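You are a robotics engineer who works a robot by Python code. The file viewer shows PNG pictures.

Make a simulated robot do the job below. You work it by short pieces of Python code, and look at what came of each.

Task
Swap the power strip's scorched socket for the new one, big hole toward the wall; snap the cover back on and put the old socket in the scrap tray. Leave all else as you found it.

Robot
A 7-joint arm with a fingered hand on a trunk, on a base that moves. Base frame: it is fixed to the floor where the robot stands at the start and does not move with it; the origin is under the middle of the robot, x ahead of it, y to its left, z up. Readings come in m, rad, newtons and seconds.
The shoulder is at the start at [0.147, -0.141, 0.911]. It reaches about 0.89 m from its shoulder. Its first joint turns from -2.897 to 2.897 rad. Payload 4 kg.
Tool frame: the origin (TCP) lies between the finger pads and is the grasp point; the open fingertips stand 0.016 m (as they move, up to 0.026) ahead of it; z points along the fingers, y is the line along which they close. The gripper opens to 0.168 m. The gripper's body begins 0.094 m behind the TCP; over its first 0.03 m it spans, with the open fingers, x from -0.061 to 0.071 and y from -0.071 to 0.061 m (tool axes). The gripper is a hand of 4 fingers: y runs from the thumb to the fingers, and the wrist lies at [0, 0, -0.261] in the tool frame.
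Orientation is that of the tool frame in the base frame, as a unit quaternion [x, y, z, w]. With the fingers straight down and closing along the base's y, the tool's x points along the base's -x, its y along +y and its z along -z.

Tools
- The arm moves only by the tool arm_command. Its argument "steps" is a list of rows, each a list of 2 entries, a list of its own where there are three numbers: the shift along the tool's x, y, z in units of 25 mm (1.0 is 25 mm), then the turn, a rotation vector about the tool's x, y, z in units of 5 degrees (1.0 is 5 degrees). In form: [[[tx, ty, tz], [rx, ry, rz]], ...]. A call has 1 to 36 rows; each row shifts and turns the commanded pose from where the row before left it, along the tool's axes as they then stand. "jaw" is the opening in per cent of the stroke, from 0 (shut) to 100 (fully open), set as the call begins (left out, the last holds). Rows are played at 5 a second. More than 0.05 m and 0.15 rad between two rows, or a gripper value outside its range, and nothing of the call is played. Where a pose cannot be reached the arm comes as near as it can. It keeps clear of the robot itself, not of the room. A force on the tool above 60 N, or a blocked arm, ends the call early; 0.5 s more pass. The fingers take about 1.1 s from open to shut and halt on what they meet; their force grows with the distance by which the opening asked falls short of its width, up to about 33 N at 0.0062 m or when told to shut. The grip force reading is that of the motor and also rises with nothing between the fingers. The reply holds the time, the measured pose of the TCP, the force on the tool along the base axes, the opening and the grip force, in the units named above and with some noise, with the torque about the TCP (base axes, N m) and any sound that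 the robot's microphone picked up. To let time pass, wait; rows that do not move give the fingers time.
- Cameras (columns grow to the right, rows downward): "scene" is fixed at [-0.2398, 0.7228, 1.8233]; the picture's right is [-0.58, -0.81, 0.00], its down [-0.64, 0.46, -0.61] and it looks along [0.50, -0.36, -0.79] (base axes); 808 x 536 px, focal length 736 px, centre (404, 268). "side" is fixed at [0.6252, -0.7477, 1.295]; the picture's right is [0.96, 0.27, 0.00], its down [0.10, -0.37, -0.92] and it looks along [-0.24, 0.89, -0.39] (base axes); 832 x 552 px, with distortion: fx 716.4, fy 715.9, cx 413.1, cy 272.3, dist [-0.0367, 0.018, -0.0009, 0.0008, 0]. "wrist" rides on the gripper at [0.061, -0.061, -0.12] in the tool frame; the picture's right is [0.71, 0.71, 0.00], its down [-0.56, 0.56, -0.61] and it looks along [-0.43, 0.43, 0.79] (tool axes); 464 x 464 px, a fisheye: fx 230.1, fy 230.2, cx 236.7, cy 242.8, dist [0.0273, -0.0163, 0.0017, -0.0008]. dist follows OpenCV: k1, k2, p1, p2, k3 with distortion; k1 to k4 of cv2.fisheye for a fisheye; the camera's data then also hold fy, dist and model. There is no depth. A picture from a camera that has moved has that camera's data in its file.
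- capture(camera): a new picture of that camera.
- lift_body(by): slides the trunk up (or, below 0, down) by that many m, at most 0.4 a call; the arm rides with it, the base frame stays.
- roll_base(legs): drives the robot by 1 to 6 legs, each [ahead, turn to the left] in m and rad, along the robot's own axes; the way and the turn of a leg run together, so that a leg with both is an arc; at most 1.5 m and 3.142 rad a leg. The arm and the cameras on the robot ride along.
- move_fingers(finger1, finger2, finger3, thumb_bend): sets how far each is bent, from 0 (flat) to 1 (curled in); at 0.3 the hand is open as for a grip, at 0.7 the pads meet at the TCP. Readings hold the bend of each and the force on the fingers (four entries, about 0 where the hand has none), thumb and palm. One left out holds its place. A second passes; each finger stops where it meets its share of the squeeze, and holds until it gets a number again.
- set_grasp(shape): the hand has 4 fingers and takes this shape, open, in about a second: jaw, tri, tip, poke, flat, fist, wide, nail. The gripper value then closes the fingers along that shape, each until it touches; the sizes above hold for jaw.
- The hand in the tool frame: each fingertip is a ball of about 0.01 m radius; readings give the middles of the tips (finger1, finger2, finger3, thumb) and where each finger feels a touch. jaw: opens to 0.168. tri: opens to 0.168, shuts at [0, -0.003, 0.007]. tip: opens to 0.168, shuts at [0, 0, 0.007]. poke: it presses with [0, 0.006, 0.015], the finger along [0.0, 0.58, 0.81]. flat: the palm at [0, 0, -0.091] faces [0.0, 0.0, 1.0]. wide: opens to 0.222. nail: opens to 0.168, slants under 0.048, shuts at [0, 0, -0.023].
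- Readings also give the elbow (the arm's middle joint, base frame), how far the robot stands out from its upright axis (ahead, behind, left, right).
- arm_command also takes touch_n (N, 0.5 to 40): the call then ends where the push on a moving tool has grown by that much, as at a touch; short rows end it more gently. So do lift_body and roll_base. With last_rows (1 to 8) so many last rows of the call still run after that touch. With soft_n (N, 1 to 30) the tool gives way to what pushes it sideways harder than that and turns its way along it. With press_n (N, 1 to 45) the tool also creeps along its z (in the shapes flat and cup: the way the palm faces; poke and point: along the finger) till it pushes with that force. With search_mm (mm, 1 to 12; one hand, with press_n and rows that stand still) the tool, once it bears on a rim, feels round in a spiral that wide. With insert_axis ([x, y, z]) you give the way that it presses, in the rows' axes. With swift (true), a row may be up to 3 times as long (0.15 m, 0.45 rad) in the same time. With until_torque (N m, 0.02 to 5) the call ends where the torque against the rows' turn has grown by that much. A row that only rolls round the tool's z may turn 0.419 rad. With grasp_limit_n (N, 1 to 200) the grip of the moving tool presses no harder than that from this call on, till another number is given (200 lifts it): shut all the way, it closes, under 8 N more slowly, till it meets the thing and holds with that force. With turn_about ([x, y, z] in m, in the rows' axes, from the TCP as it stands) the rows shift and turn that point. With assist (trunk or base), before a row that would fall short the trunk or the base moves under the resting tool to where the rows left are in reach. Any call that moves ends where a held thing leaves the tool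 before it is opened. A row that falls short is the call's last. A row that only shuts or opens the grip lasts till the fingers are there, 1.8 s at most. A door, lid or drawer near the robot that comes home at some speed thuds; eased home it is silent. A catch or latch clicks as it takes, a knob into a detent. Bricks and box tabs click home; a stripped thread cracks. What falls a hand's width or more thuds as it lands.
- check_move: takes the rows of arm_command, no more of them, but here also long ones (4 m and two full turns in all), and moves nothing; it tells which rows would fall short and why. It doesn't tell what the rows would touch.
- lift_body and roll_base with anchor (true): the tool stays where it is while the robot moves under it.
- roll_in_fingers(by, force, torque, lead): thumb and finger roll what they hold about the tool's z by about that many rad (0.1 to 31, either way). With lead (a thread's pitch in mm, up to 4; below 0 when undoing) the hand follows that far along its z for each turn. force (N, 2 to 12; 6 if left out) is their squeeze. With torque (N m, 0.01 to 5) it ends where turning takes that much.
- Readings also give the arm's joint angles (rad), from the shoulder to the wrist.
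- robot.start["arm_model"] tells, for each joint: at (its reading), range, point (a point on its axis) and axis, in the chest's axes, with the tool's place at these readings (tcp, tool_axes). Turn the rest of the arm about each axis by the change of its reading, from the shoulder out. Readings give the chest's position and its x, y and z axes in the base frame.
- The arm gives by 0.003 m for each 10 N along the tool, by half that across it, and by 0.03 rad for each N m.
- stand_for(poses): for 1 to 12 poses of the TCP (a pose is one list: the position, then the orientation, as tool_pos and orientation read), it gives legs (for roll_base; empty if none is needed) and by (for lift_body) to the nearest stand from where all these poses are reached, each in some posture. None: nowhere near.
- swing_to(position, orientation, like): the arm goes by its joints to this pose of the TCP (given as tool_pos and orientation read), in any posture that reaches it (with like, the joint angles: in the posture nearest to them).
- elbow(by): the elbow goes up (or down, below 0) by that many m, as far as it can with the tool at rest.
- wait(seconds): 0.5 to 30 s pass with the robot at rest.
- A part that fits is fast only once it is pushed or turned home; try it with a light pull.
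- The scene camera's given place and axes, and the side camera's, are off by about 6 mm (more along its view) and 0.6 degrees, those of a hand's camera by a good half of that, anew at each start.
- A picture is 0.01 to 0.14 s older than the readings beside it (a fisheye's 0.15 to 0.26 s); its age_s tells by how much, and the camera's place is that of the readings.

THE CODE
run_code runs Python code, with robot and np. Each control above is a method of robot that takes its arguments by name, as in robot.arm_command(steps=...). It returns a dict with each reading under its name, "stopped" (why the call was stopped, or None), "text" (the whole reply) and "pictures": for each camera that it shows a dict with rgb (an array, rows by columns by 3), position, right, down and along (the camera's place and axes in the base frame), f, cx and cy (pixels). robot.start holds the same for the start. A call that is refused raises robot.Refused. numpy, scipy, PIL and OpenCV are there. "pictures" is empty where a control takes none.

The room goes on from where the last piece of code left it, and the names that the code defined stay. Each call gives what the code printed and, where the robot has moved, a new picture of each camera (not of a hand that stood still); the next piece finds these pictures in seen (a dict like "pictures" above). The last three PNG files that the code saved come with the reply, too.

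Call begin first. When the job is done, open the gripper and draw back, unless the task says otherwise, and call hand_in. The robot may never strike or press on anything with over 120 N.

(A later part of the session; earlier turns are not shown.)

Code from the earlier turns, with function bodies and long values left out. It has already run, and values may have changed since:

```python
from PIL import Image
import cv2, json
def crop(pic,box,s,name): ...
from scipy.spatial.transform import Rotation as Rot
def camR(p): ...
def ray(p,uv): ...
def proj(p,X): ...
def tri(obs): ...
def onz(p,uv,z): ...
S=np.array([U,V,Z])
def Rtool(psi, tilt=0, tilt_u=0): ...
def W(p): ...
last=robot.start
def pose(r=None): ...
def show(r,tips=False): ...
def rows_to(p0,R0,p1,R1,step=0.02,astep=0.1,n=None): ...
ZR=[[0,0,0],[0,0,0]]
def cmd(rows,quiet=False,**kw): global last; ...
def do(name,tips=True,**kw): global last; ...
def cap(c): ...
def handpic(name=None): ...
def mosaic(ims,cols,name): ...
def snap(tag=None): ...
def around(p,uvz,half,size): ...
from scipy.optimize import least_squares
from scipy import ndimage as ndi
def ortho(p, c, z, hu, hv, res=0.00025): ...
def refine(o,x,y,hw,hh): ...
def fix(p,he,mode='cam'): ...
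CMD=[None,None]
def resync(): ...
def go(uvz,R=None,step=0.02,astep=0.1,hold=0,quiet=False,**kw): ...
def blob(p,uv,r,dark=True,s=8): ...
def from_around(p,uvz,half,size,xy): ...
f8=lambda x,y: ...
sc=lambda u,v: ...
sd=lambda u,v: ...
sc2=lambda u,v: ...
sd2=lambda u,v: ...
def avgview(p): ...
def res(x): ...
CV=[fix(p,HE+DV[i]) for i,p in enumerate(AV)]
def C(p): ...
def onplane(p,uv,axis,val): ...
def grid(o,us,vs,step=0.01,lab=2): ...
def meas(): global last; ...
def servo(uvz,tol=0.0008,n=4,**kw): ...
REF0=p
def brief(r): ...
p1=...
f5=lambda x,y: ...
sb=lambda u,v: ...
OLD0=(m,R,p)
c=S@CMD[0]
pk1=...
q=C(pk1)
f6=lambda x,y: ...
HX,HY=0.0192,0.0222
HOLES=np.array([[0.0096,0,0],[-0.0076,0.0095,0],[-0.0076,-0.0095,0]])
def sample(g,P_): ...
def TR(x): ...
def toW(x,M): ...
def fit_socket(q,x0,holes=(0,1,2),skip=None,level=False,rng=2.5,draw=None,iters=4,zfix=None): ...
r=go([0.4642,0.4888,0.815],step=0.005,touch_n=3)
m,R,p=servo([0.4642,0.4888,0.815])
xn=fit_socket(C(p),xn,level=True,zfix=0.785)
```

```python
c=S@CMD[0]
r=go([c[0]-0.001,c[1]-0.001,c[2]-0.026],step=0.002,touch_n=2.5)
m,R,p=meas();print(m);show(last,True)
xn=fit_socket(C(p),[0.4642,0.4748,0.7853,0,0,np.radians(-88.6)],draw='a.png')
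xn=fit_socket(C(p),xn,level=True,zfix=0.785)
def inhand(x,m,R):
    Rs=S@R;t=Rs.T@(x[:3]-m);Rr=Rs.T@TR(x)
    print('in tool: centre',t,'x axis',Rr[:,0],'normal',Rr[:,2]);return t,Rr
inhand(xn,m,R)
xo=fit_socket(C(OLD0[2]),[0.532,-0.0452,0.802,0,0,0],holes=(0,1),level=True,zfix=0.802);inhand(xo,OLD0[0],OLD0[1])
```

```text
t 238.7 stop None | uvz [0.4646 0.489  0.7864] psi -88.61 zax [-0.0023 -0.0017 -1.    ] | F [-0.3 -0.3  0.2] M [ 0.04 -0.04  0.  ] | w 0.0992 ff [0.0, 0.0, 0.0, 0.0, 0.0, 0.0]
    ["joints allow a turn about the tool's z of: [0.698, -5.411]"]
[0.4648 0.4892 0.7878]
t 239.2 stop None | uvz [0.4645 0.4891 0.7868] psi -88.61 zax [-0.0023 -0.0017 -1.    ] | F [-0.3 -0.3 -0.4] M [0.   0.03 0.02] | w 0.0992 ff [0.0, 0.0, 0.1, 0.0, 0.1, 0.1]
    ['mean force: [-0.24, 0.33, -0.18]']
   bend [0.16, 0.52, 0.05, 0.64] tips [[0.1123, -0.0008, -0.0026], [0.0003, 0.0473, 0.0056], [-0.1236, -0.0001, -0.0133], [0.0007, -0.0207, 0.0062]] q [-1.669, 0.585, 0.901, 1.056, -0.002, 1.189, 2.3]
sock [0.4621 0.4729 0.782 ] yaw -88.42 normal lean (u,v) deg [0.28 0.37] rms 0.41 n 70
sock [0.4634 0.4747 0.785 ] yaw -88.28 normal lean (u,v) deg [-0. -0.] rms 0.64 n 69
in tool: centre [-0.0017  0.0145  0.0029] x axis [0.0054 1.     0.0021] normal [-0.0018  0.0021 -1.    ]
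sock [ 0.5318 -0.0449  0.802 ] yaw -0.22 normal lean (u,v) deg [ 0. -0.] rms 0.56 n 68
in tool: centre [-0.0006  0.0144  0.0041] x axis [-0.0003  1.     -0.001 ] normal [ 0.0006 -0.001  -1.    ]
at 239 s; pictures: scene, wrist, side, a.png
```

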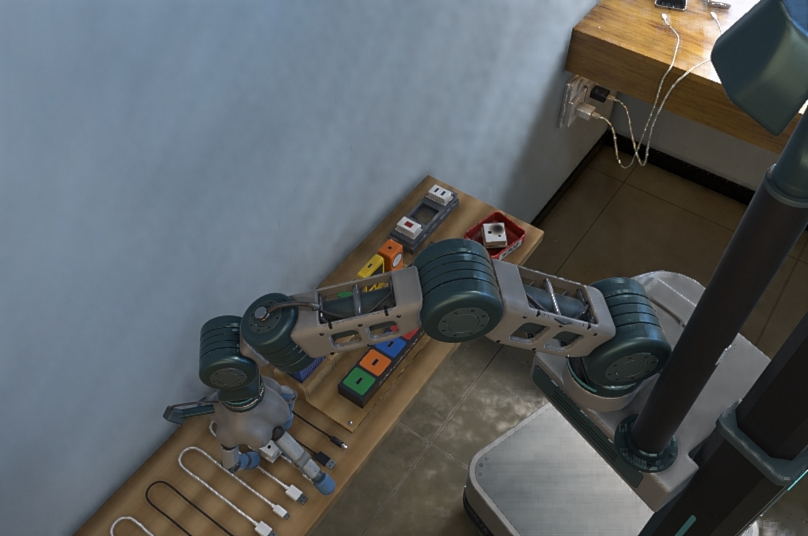

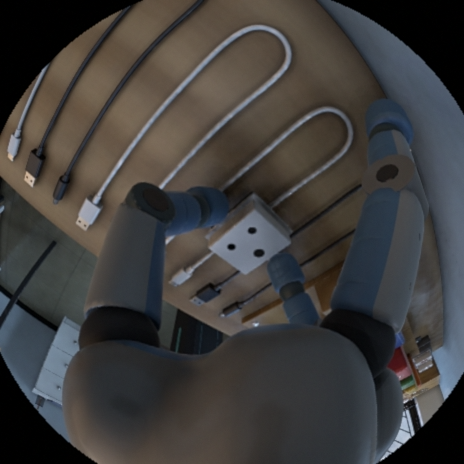

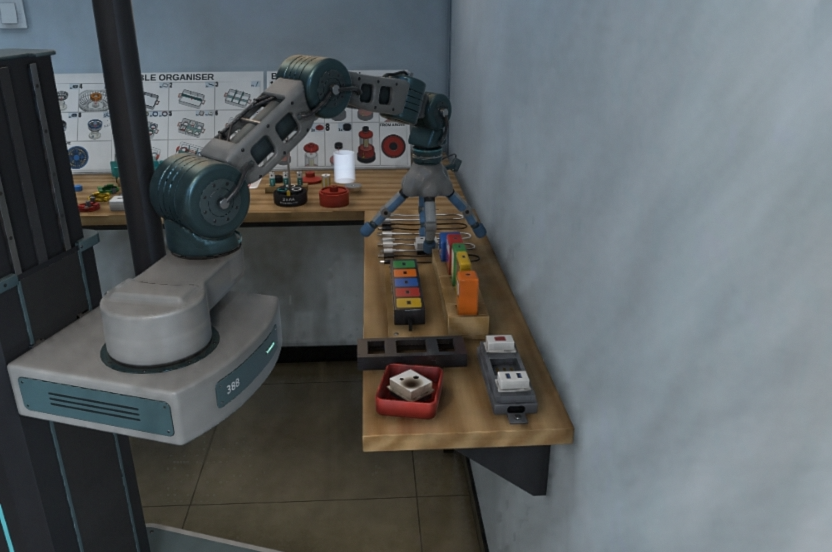

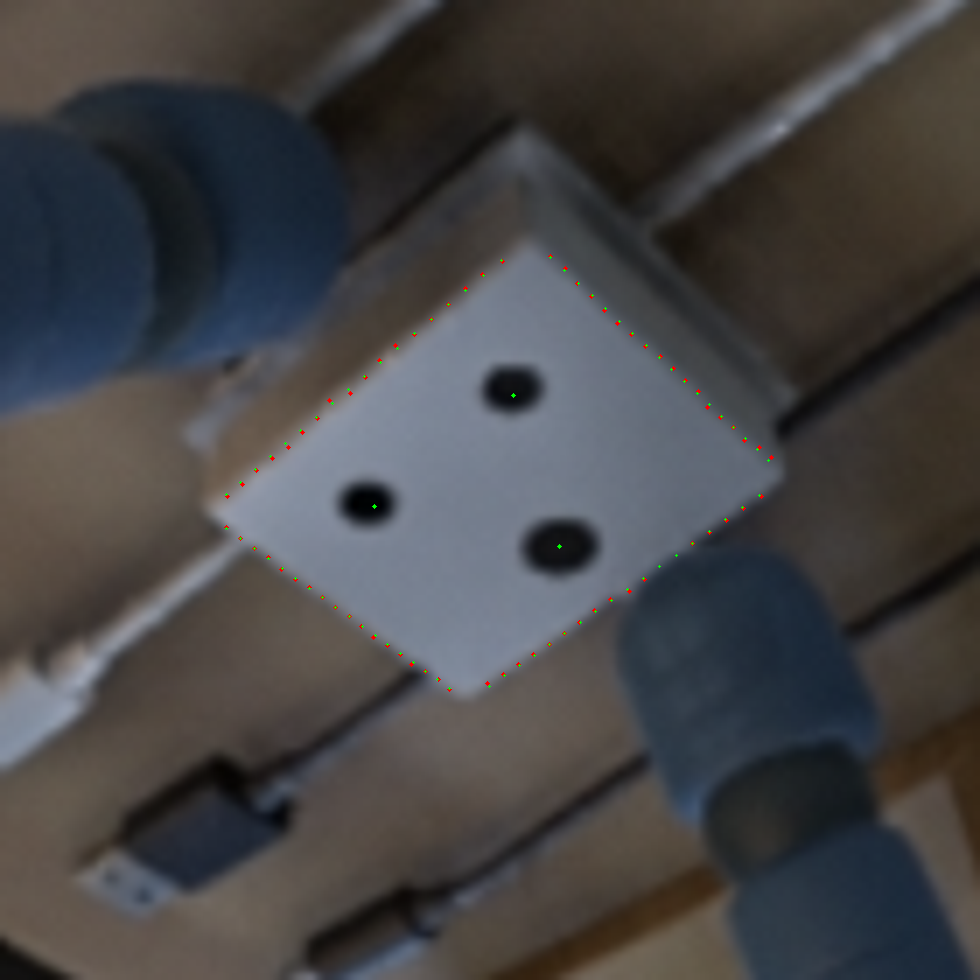

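```python
NEW0=(m,R,p)
c=S@CMD[0]
r=go([c[0]-0.0012,c[1],c[2]-0.0005],hold=2)
r=do('move_fingers',finger2=0.535,thumb_bend=0.675)
r=do('move_fingers',finger2=0.59,thumb_bend=0.69)
m,R,p=meas();print(m);show(last,True)
xn=fit_socket(C(p),xn,draw='a.png');inhand(xn,m,R)
x_=fit_socket(C(NEW0[2]),xn);inhand(x_,NEW0[0],NEW0[1])
```

```text
t 239.8 stop None | uvz [0.4629 0.4892 0.7872] psi -88.61 zax [-0.0023 -0.0017 -1.    ] | F [ 0.2 -0.2 -1.3] M [0.02 0.03 0.02] | w 0.0992 ff [0.0, 0.1, 0.0, 0.0, 0.0, 0.1]
    ['mean force: [0.02, 0.09, 0.12]', "joints allow a turn about the tool's z of: [0.698, -5.411]"]
t 240.7 stop None | uvz [0.4631 0.4892 0.7871] psi -88.61 zax [-0.0023 -0.0017 -1.    ] | F [ 0.6  0.3 -0.1] M [-0.02 -0.02 -0.01] | w 0.0984 ff [0.0, 0.0, 0.0, 0.0, 0.1, 0.0]
    ['mean force: [-0.04, -0.07, 0.01]']
   bend [0.16, 0.53, 0.05, 0.67] tips [[0.1123, -0.0008, -0.0026], [0.0003, 0.0463, 0.0059], [-0.1236, -0.0001, -0.0133], [-0.0001, -0.0158, 0.006]] q [-1.672, 0.585, 0.899, 1.059, -0.002, 1.185, 2.302]
t 241.8 stop None | uvz [0.4633 0.4873 0.7864] psi -88.61 zax [-0.0023 -0.0017 -1.    ] | F [ 0.2 -0.1  1.8] M [-0.03  0.01  0.03] | w 0.098 ff [0.1, 3.4, 0.0, 0.1, 4.0, 0.0]
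    ['mean force: [0.04, 0.03, 0.63]', 'touch: [-, [0.0, 0.0335, 0.0086], -, [0.0, -0.004, 0.0083]]']
   bend [0.16, 0.54, 0.05, 0.7] tips [[0.1123, -0.0008, -0.0026], [-0.0006, 0.0421, 0.0094], [-0.1236, -0.0001, -0.0133], [0.0006, -0.0122, 0.0084]] q [-1.672, 0.585, 0.897, 1.058, 0.0, 1.189, 2.302]
[0.4627 0.4886 0.7876]
t 242.3 stop None | uvz [0.4632 0.4873 0.7861] psi -88.61 zax [-0.0023 -0.0017 -1.    ] | F [0.3 1.1 1.8] M [-0.05 -0.    0.02] | w 0.0979 ff [0.1, 3.8, 0.0, 0.0, 4.5, 0.1]
    ['mean force: [-0.58, 0.82, 2.32]', 'touch: [-, [-0.0003, 0.0331, 0.0091], -, [0.0, -0.0039, 0.0082]]']
   bend [0.16, 0.54, 0.05, 0.7] tips [[0.1123, -0.0008, -0.0026], [-0.0006, 0.0421, 0.0094], [-0.1236, -0.0001, -0.0133], [-0.0001, -0.0117, 0.0081]] q [-1.672, 0.583, 0.899, 1.056, 0.002, 1.189, 2.3]
sock [0.4616 0.4708 0.7813] yaw -88.49 normal lean (u,v) deg [ 0.51 -0.39] rms 0.41 n 66
in tool: centre [-0.0015  0.0178  0.0064] x axis [0.0018 1.     0.0091] normal [ 0.0067  0.0091 -0.9999]
sock [0.4621 0.4729 0.782 ] yaw -88.42 normal lean (u,v) deg [0.31 0.37] rms 0.41 n 70
in tool: centre [-0.0031  0.0162  0.0058] x axis [ 0.003   1.     -0.0041] normal [ 0.0038 -0.0042 -1.    ]
at 242 s; pictures: scene, wrist, side, a.png
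```

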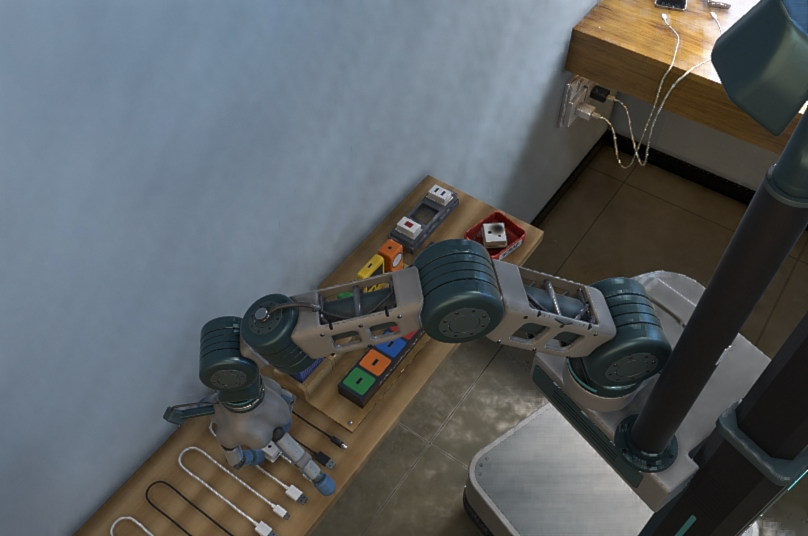

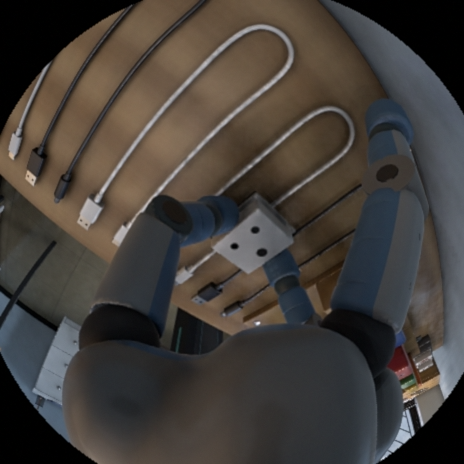

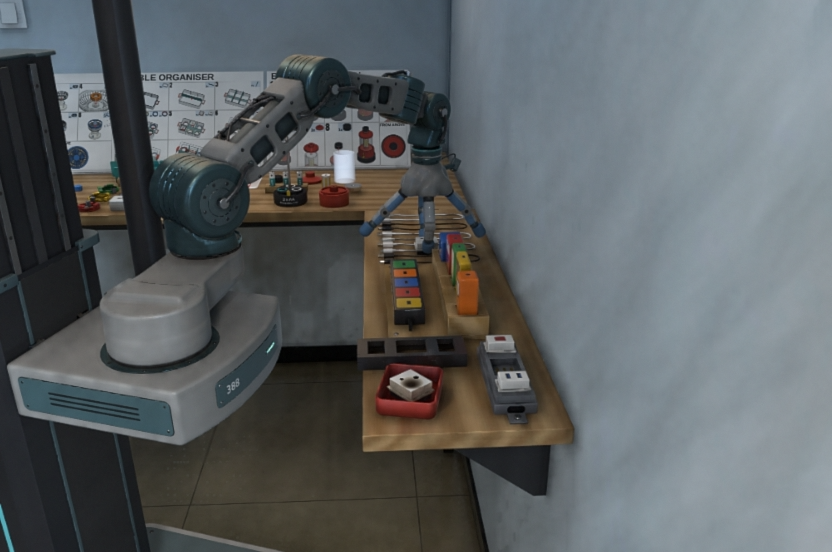

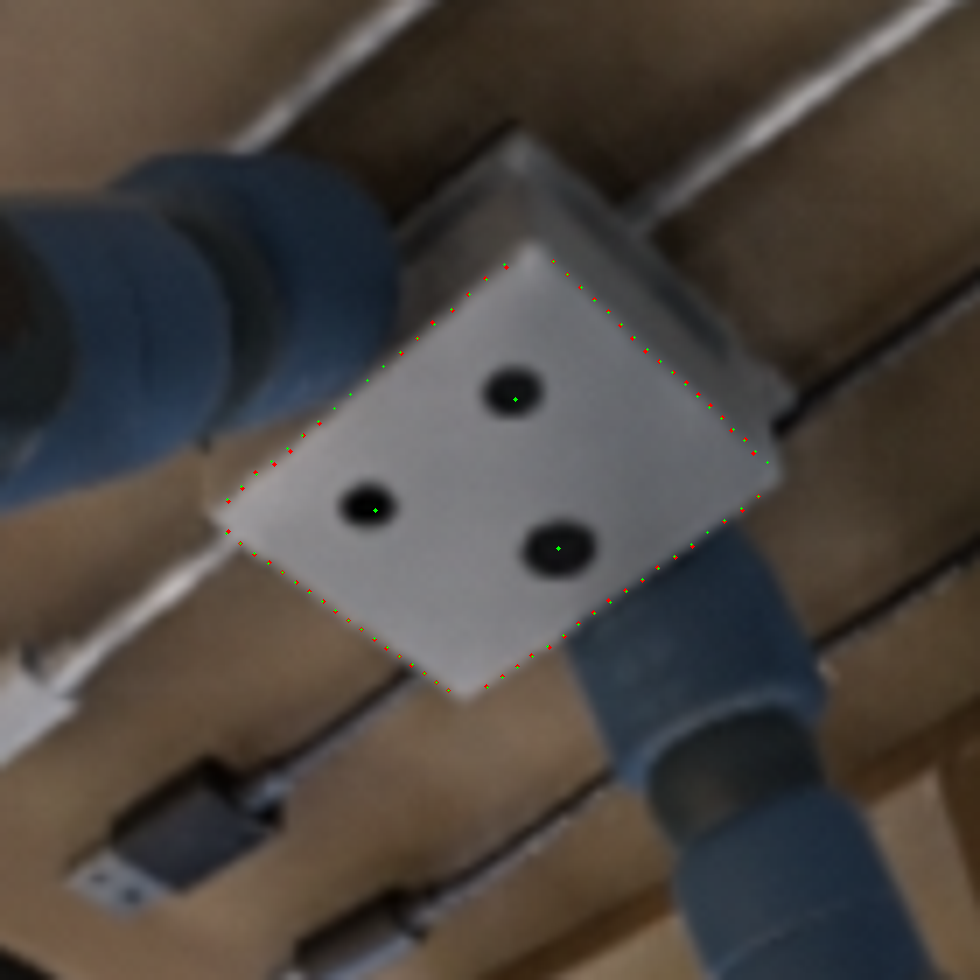

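```python
r=do('move_fingers',finger2=0.61,thumb_bend=0.708)
m,R,p=meas();print(m);show(last,True)
xn=fit_socket(C(p),xn);inhand(xn,m,R)
c=S@CMD[0]
for dz in [0.003,0.006,0.012]:
    r=go([c[0],c[1],c[2]+dz],step=0.0015,hold=2,quiet=True);brief(r)
m,R,p=meas();print(m);show(last,True)
xn=fit_socket(C(p),xn+[0,0,0.010,0,0,0],draw='a.png',rng=3);IH=inhand(xn,m,R)
```

```text
t 243.2 stop None | uvz [0.4632 0.4873 0.7865] psi -88.61 zax [-0.0006 -0.004  -1.    ] | F [0.  1.6 3.1] M [-0.07  0.   -0.02] | w 0.0974 ff [0.0, 6.7, 0.1, 0.1, 7.9, 0.0]
    ['mean force: [-0.29, 1.02, 2.48]', 'touch: [-, [0.0004, 0.0366, 0.0084], -, [0.0004, -0.0005, 0.006]]']
   bend [0.16, 0.53, 0.05, 0.72] tips [[0.1123, -0.0008, -0.0026], [0.0001, 0.0432, 0.009], [-0.1236, -0.0001, -0.0133], [0.0007, -0.0079, 0.007]] q [-1.67, 0.581, 0.899, 1.056, 0.003, 1.19, 2.3]
[0.4626 0.4885 0.788 ]
t 243.7 stop None | uvz [0.4632 0.4873 0.7865] psi -88.61 zax [-0.0006 -0.004  -1.    ] | F [-0.   1.2  2.8] M [-0.11  0.02 -0.04] | w 0.0974 ff [0.1, 6.8, 0.0, 0.0, 7.7, 0.1]
    ['mean force: [-0.28, 0.93, 3.0]', 'touch: [-, [0.0005, 0.0376, 0.0089], -, [0.0001, 0.0004, 0.0061]]']
   bend [0.16, 0.53, 0.05, 0.72] tips [[0.1123, -0.0008, -0.0026], [0.0001, 0.0446, 0.01], [-0.1236, -0.0001, -0.0133], [0.0004, -0.0066, 0.0052]] q [-1.67, 0.581, 0.899, 1.056, 0.003, 1.19, 2.3]
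sock [0.4595 0.4691 0.7788] yaw -83.29 normal lean (u,v) deg [3.56 4.62] rms 0.31 n 40
in tool: centre [-0.0035  0.0193  0.0093] x axis [ 0.0923  0.9933 -0.0695] normal [ 0.0628 -0.0755 -0.9952]
[0.4629 0.488  0.7901] F [ 0.1  0.1 -0.5] M [-0.04 -0.03 -0.01] w 0.0975 [0.0, 7.0, 0.0, 0.1, 6.9, 0.0]  
[0.4634 0.4892 0.7918] F [-0.1  0.4 -0.4] M [ 0.03 -0.02  0.02] w 0.0975 [0.0, 6.8, 0.0, 0.0, 7.0, 0.0]  
[0.4634 0.4885 0.7996] F [ 0.2 -0.  -0.1] M [-0.    0.02  0.02] w 0.0975 [0.0, 6.9, 0.0, 0.0, 7.0, 0.1]  
[0.4636 0.4883 0.7998]
t 248.2 stop None | uvz [0.4632 0.4884 0.7995] psi -88.61 zax [-0.0023 -0.0017 -1.    ] | F [0.2 0.3 0.3] M [ 0.01 -0.03  0.02] | w 0.0975 ff [0.0, 6.9, 0.1, 0.1, 6.9, 0.0]
    ['mean force: [-0.44, -0.25, -0.6]', 'touch: [-, [0.0006, 0.0381, 0.0087], -, [-0.0006, -0.0005, 0.0053]]']
   bend [0.16, 0.53, 0.05, 0.72] tips [[0.1123, -0.0008, -0.0026], [0.0001, 0.0446, 0.01], [-0.1236, -0.0001, -0.0133], [0.0004, -0.0066, 0.0052]] q [-1.665, 0.578, 0.878, 1.052, -0.002, 1.213, 2.304]
sock [0.4597 0.4687 0.7888] yaw -80.99 normal lean (u,v) deg [3.79 7.56] rms 0.43 n 38
in tool: centre [-0.0044  0.0195  0.011 ] x axis [ 0.1314  0.9842 -0.1191] normal [ 0.0671 -0.1287 -0.9894]
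at 248 s; pictures: scene, wrist, side, a.png
```

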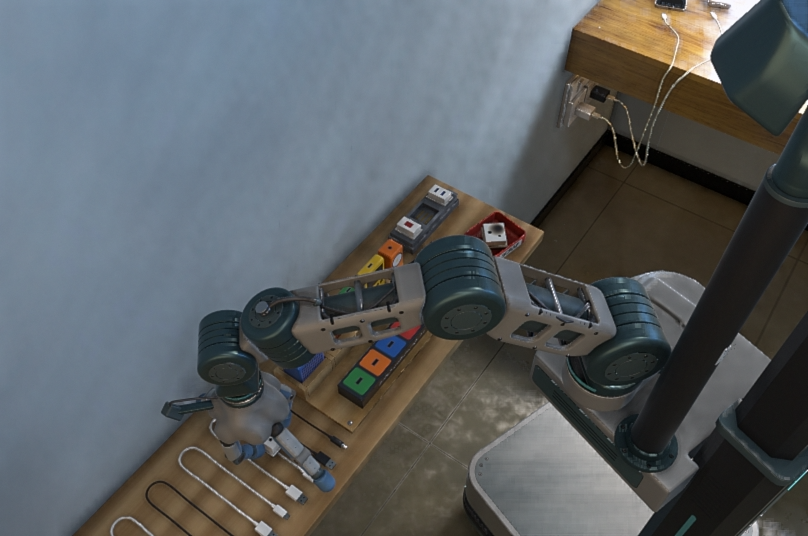

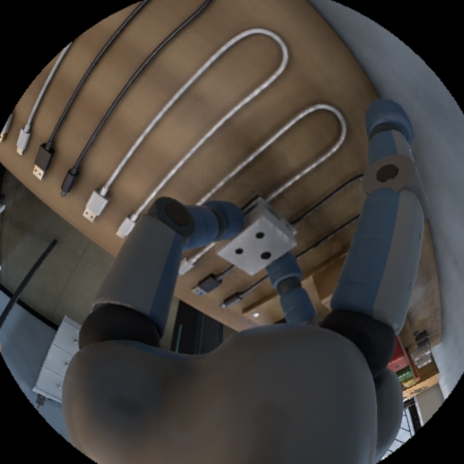

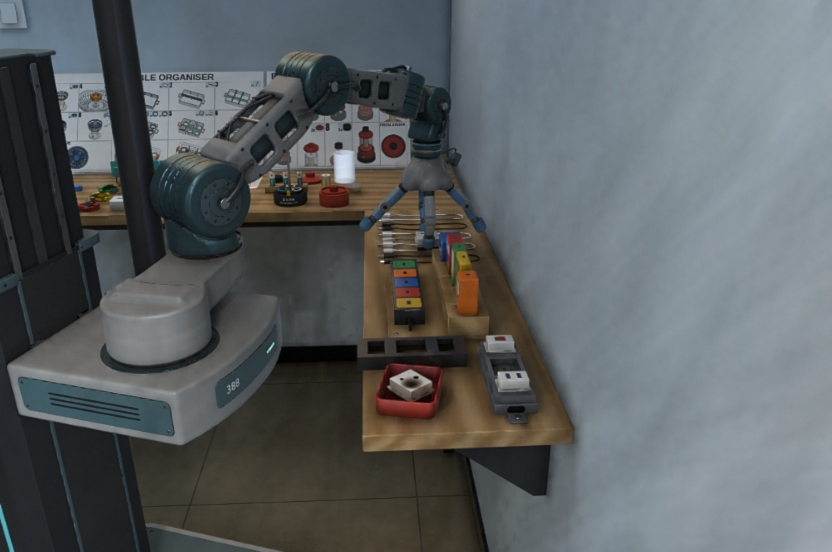

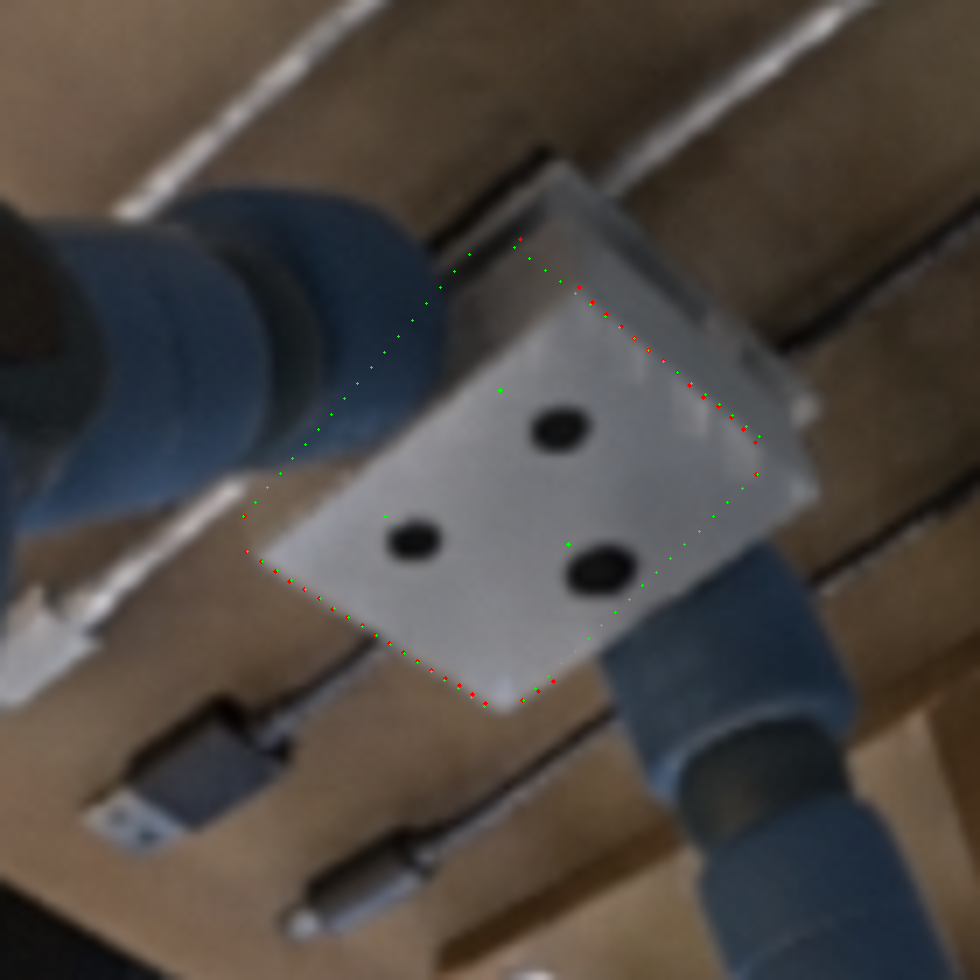

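```python
def find_holes(q,x,R_=40):
    c=proj(q,toW(x,np.zeros((1,3))))[0];g=q['rgb'].astype(float).mean(2)
    bg=ndi.median_filter(g,17);mask=(g<0.5*bg)&(bg>55);lab,n=ndi.label(mask);out=[]
    for k in range(1,n+1):
        a=(lab==k).sum();yy,xx=ndi.center_of_mass(lab==k)
        ys,xs=np.nonzero(lab==k)
        if 12<a<130 and np.hypot(xx-c[0],yy-c[1])<R_ and np.ptp(xs)<15 and np.ptp(ys)<15:out.append((a,xx,yy))
    out.sort(reverse=True);return [blob(q,o[1:],6) for o in out[:3]]
def init_holes(q,x):
    H=find_holes(q,x);assert len(H)==3,H
    hp=proj(q,toW(x,HOLES));import itertools
    H=min(itertools.permutations(H),key=lambda h:np.linalg.norm((np.array(h)-np.mean(h,0))-(hp-hp.mean(0))));H=np.array(H)
    s=least_squares(lambda y:np.r_[(proj(q,toW(y,HOLES))-H).ravel(),(y[3:]-x[3:])*3,(y[2]-x[2])*200],x,x_scale=[1e-3]*3+[.02]*3)
    return s.x,H
# refine the hole pattern and face size on level views
for pv in [C(NEW0[2])]+CV[12:17]:
    H=init_holes(pv,np.array([0.4642,0.4748,0.785,0,0,np.radians(-88.6)]))[1]
    X=np.array([onplane(pv,h,2,0.785) for h in H]);print(np.linalg.norm(X[1]-X[2]),np.linalg.norm(X[0]-(X[1]+X[2])/2))
HOLES=np.array([[0.0095,0,0],[-0.0080,0.0097,0],[-0.0080,-0.0097,0]]);HX,HY=0.0190,0.0220
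for pv,z,x0,hs in [(C(NEW0[2]),0.785,[0.4632,0.4748,0.785,0,0,np.radians(-88.6)],(0,1,2)),(C(OLD0[2]),0.802,[0.532,-0.0452,0.802,0,0,0],(0,1)),(C(p1),0.802,[0.532,-0.0452,0.802,0,0,0],(0,1))]:
    fit_socket(pv,x0,holes=hs)
x0=np.array([0.4635,0.469,0.797,0,0,np.radians(-88.6)]);x0,H=init_holes(C(p),x0)
xn=fit_socket(C(p),x0,draw='a.png',rng=3);IH=inhand(xn,m,R)
```

```text
0.019258114940972945 0.01761857701626553
Traceback (most recent call last):
  File "code37", line 18, in <module>
    H=init_holes(pv,np.array([0.4642,0.4748,0.785,0,0,np.radians(-88.6)]))[1]
      ~~~~~~~~~~^^^^^^^^^^^^^^^^^^^^^^^^^^^^^^^^^^^^^^^^^^^^^^^^^^^^^^^^^^
  File "code37", line 11, in init_holes
    H=find_holes(q,x);assert len(H)==3,H
                             ^^^^^^^^^
AssertionError: [array([238.9654, 174.3964])]
at 248 s; pictures: none, as the robot has not moved
```

```python
HOLES=np.array([[0.0096,0,0],[-0.0080,0.0096,0],[-0.0080,-0.0096,0]]);HX,HY=0.0190,0.0220
for pv,z,x0,hs in [(C(NEW0[2]),0.785,[0.4632,0.4748,0.785,0,0,np.radians(-88.6)],(0,1,2)),(C(OLD0[2]),0.802,[0.532,-0.0452,0.802,0,0,0],(0,1)),(C(p1),0.802,[0.532,-0.0452,0.802,0,0,0],(0,1))]:
    fit_socket(pv,x0,holes=hs)
x0=np.array([0.4635,0.469,0.797,0,0,np.radians(-88.6)]);x0,H=init_holes(C(p),x0)
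xn=fit_socket(C(p),x0,draw='a.png',rng=3);IH=inhand(xn,m,R)
```

```text
sock [0.4627 0.4736 0.7833] yaw -88.46 normal lean (u,v) deg [0.3  0.32] rms 0.28 n 70
sock [ 0.5322 -0.0453  0.8012] yaw 0.17 normal lean (u,v) deg [ 0.01 -0.81] rms 0.25 n 69
sock [ 0.5311 -0.0451  0.8039] yaw -0.12 normal lean (u,v) deg [-0.7  -0.17] rms 0.22 n 72
sock [0.4628 0.4664 0.7947] yaw -88.21 normal lean (u,v) deg [ 0.48 -5.77] rms 0.27 n 65
in tool: centre [-0.0013  0.0219  0.0051] x axis [0.0072 0.9947 0.1025] normal [ 0.0037  0.1025 -0.9947]
at 248 s; pictures: a.png
```

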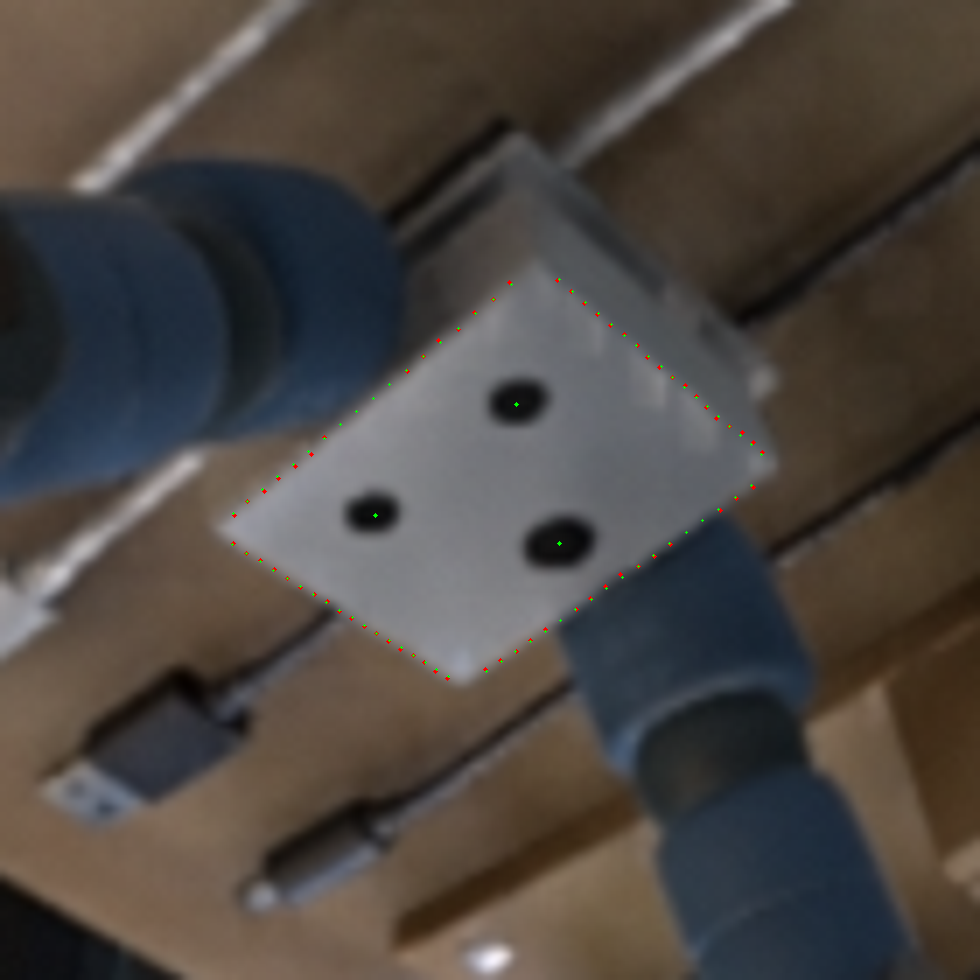

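```python
c=S@CMD[0]
r=go([c[0],c[1],0.83],step=0.005)
r=go([0.44,c[1],0.93],step=0.012)
r=go([0.44,0.25,0.94],Rtool(-30),step=0.015,astep=0.07)
r=go([0.46,-0.045,0.93],Rtool(0,6),step=0.015,astep=0.07)
r=go([0.505,-0.045,0.86],step=0.008)
m,R,p=meas();print(m);show(last,True)
def from_inhand(IH,m,R):
    Rs=S@R;return np.r_[m+Rs@IH[0],Rot.from_matrix(Rs@IH[1]).as_rotvec()]
xn=fit_socket(C(p),from_inhand(IH,m,R),draw='a.png',rng=3);IH=inhand(xn,m,R)
pp,im=handpic();im.resize((1000,1000)).save('b.png')
```

```text
t 249.9 stop None | uvz [0.4622 0.4887 0.8313] psi -88.49 zax [-0.002   0.0003 -1.    ] | F [-0.6 -0.2  0.3] M [-0.01 -0.01 -0.01] | w 0.0975 ff [0.0, 6.8, 0.1, 0.0, 7.1, 0.0]
    ['touch: [-, [-0.0002, 0.0382, 0.0086], -, [0.0001, 0.0001, 0.0061]]', "joints allow a turn about the tool's z of: [0.698, -5.585]"]
t 252.2 stop None | uvz [0.4403 0.4896 0.9308] psi -88.61 zax [ 0.  0. -1.] | F [ 0.3 -1.4 -0.3] M [ 0.01  0.01 -0.03] | w 0.0975 ff [0.0, 6.9, 0.0, 0.1, 6.9, 0.1]
    ['touch: [-, [-0.0008, 0.038, 0.0088], -, [0.0004, -0.0002, 0.0062]]', "joints allow a turn about the tool's z of: [1.222, -6.109]"]
t 255.9 stop None | uvz [0.4426 0.25   0.9403] psi -30.20 zax [-0.0012 -0.0026 -1.    ] | F [-0.8  0.4 -1.2] M [ 0.01  0.04 -0.03] | w 0.0975 ff [0.0, 7.0, 0.0, 0.0, 6.9, 0.1]
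    ['touch: [-, [-0.0004, 0.0383, 0.0091], -, [0.0, -0.0009, 0.0061]]', "joints allow a turn about the tool's z of: [2.094, -4.014]"]
t 260.3 stop None | uvz [ 0.4612 -0.0472  0.9303] psi -0.42 zax [ 0.1015 -0.0016 -0.9948] | F [ 0.3 -0.2  0.1] M [0.01 0.03 0.02] | w 0.0975 ff [0.0, 6.9, 0.0, 0.0, 6.8, 0.0]
    ['touch: [-, [-0.0002, 0.038, 0.0093], -, [0.0002, -0.0001, 0.0059]]', "joints allow a turn about the tool's z of: [3.316, -2.618]"]
t 262.9 stop None | uvz [ 0.5065 -0.0459  0.8591] psi 0.08 zax [ 0.102   0.0016 -0.9948] | F [ 0.5  0.5 -0.2] M [-0.02  0.02 -0.02] | w 0.0975 ff [0.1, 6.8, 0.0, 0.1, 6.7, 0.1]
    ['touch: [-, [0.0, 0.0384, 0.009], -, [-0.001, -0.0001, 0.0059]]', "joints allow a turn about the tool's z of: [3.316, -2.618]"]
[ 0.5055 -0.0453  0.8601]
t 263.4 stop None | uvz [ 0.5064 -0.0458  0.8591] psi 0.08 zax [ 0.102   0.0016 -0.9948] | F [0.  0.1 0.3] M [ 0.02 -0.01  0.01] | w 0.0975 ff [0.0, 6.8, 0.1, 0.1, 6.8, 0.0]
    ['mean force: [-0.11, 0.35, -0.28]', 'touch: [-, [0.0, 0.0375, 0.0094], -, [0.0, 0.0001, 0.0059]]']
   bend [0.16, 0.53, 0.05, 0.72] tips [[0.1123, -0.0008, -0.0026], [0.0001, 0.0446, 0.01], [-0.1236, -0.0001, -0.0133], [0.0004, -0.0066, 0.0052]] q [-1.185, 1.321, 0.195, 1.934, -0.075, 0.922, -0.405]
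sock [ 0.5271 -0.0464  0.858 ] yaw 0.34 normal lean (u,v) deg [-0.81 -0.27] rms 0.35 n 54
in tool: centre [-0.0011  0.0212  0.0043] x axis [0.0051 0.9961 0.0884] normal [-0.0042  0.0884 -0.9961]
at 263 s; pictures: scene, wrist, side, a.png, b.png
```

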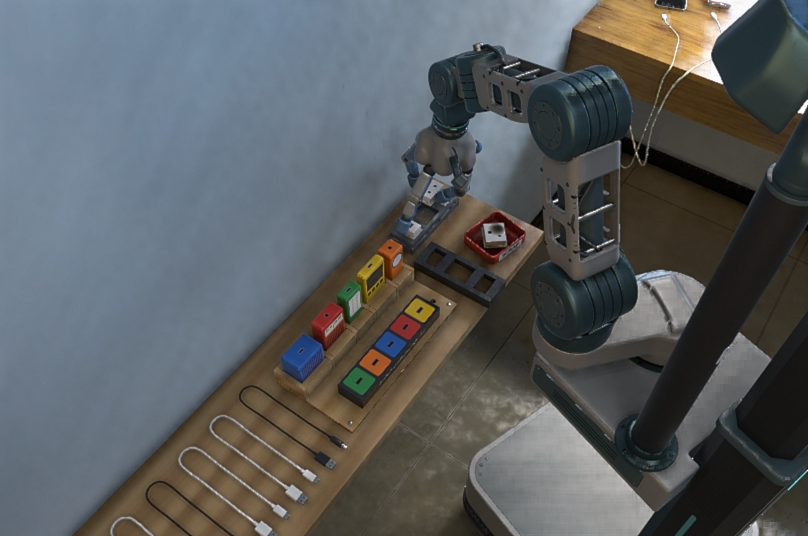

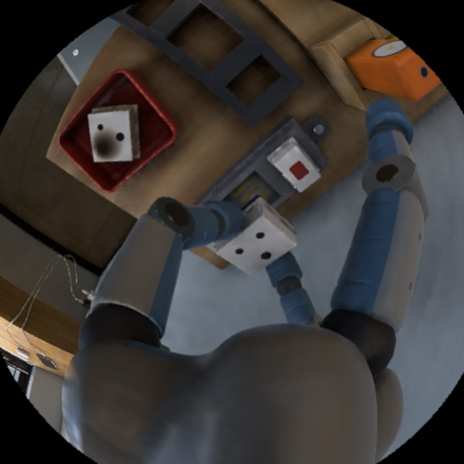

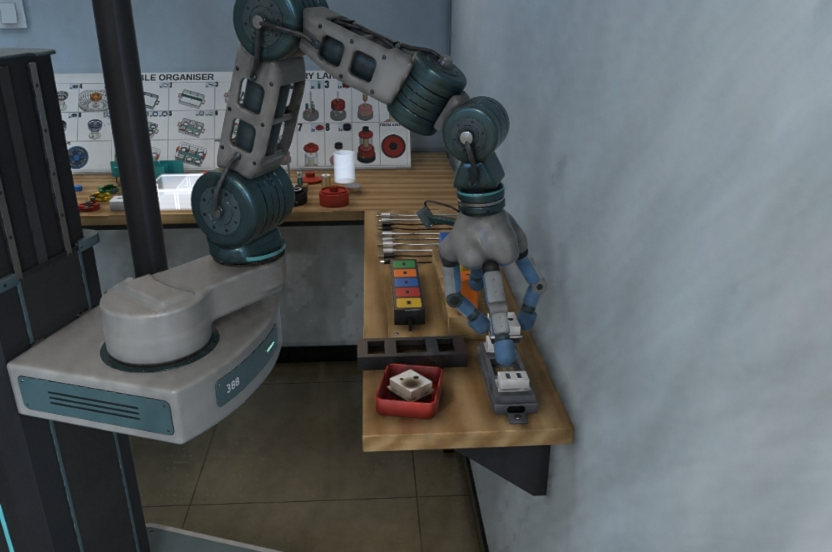

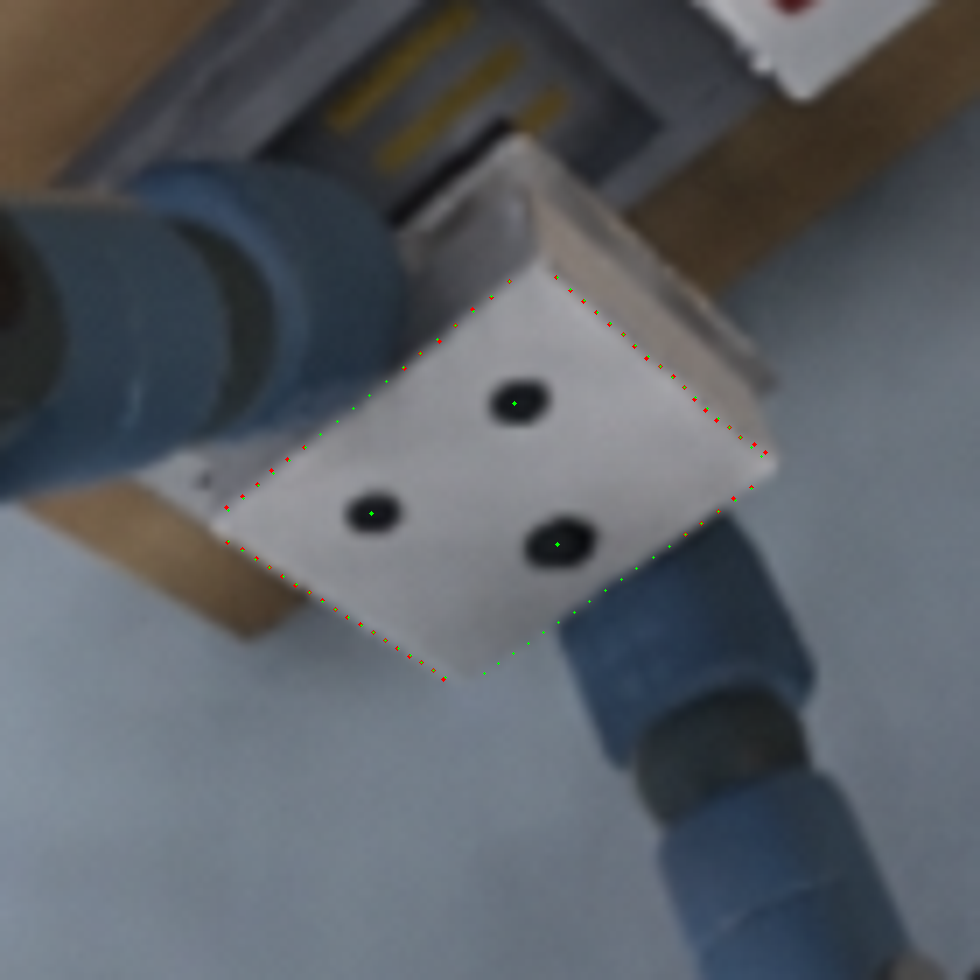

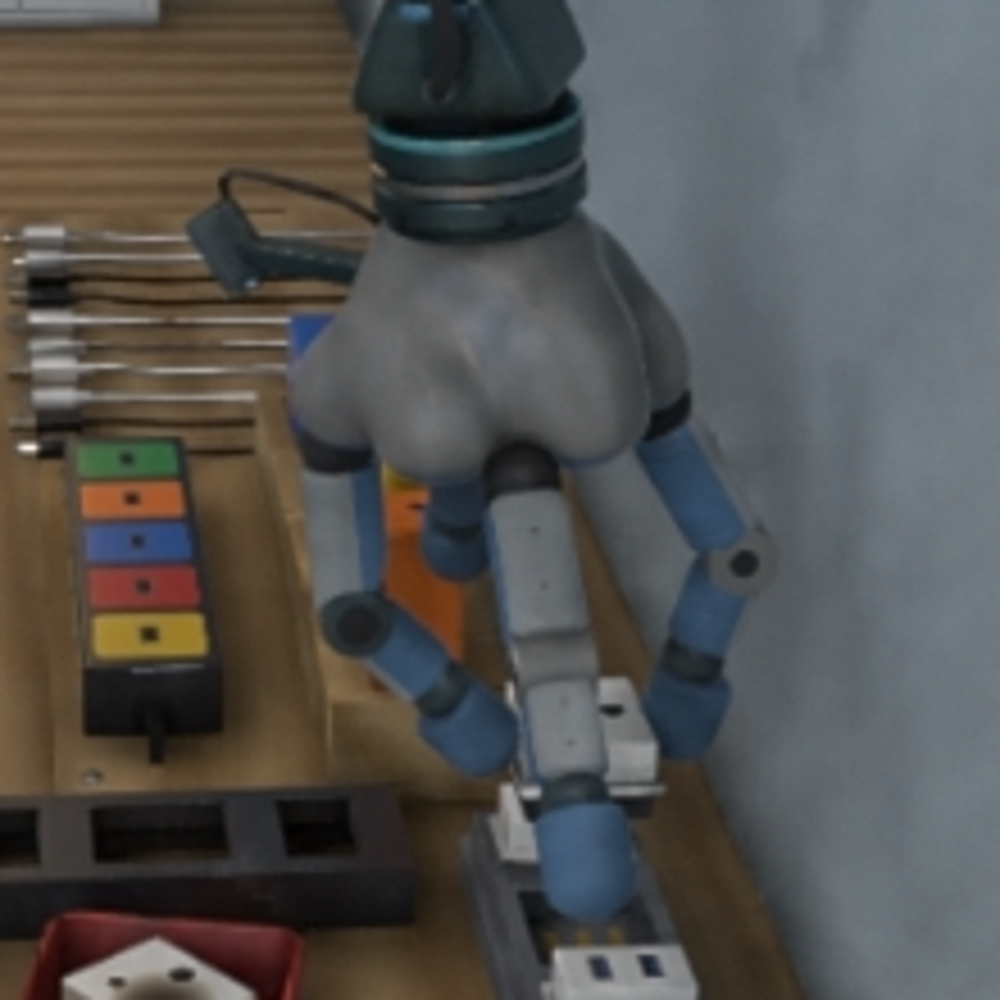

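```python
def red_ref(q):
    c=proj(q,W([0.5324,0.0068,0.802]))[0];x0,y0=int(c[0])-20,int(c[1])-20
    w=cv2.resize(q['rgb'][y0:y0+41,x0:x0+41].astype(np.float32),None,fx=6,fy=6,interpolation=cv2.INTER_CUBIC)
    g=w[...,1];red=(w[...,0]-w[...,1])>0.5*np.percentile(w[...,0]-w[...,1],97)
    lab,n=ndi.label(red);k=np.argmax(np.bincount(lab.ravel())[1:])+1;ys,xs=np.nonzero(lab==k)
    px=np.c_[x0+(xs+.5)/6-.5,y0+(ys+.5)/6-.5][::23]
    X=np.array([onplane(q,a,2,0.802) for a in px]);return X.mean(0)
r=go([0.5117,-0.0445,0.835],step=0.004,touch_n=2.5)
r=go([0.5117,-0.0445,0.820],step=0.002,touch_n=2)
m,R,p=servo([0.5117,-0.0445,0.819],touch_n=2)
xn=fit_socket(C(p),from_inhand(IH,m,R),draw='a.png');inhand(xn,m,R)
print('red now',red_ref(C(p)),'red at OLD0',red_ref(C(OLD0[2])))
pp,im=handpic();im.resize((1000,1000)).save('b.png')
```

```text
t 265.2 stop None | uvz [ 0.5117 -0.0442  0.8327] psi 0.15 zax [ 0.1019  0.0017 -0.9948] | F [ 0.7  0.4 -0.2] M [-0.01  0.01  0.01] | w 0.0975 ff [0.0, 6.9, 0.0, 0.1, 6.8, 0.0]
    ['touch: [-, [0.0007, 0.038, 0.0091], -, [0.0001, 0.0, 0.0052]]', "joints allow a turn about the tool's z of: [3.316, -2.618]"]
t 267.1 stop None | uvz [ 0.5103 -0.0445  0.8178] psi 0.08 zax [ 0.102   0.0016 -0.9948] | F [-0.7  0.2 -1.4] M [ 0.04  0.04 -0.02] | w 0.0975 ff [0.0, 6.9, 0.0, 0.0, 6.9, 0.0]
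    ['touch: [-, [0.0001, 0.0379, 0.0091], -, [-0.0001, -0.0001, 0.0058]]', "joints allow a turn about the tool's z of: [3.316, -2.618]"]
servo [ 0.5118 -0.0447  0.8192] cmd [ 0.5129 -0.0449  0.8208] z [ 0.102   0.0008 -0.9948] psi 0.06
sock [ 0.533  -0.0455  0.8175] yaw 0.34 normal lean (u,v) deg [-0.53 -0.65] rms 0.38 n 59
in tool: centre [-0.0008  0.0209  0.0039] x axis [0.0049 0.9957 0.0927] normal [-0.0106  0.0927 -0.9956]
red now [0.5317 0.0072 0.802 ] red at OLD0 [0.5319 0.0071 0.802 ]
at 269 s; pictures: scene, wrist, side, a.png, b.png
```

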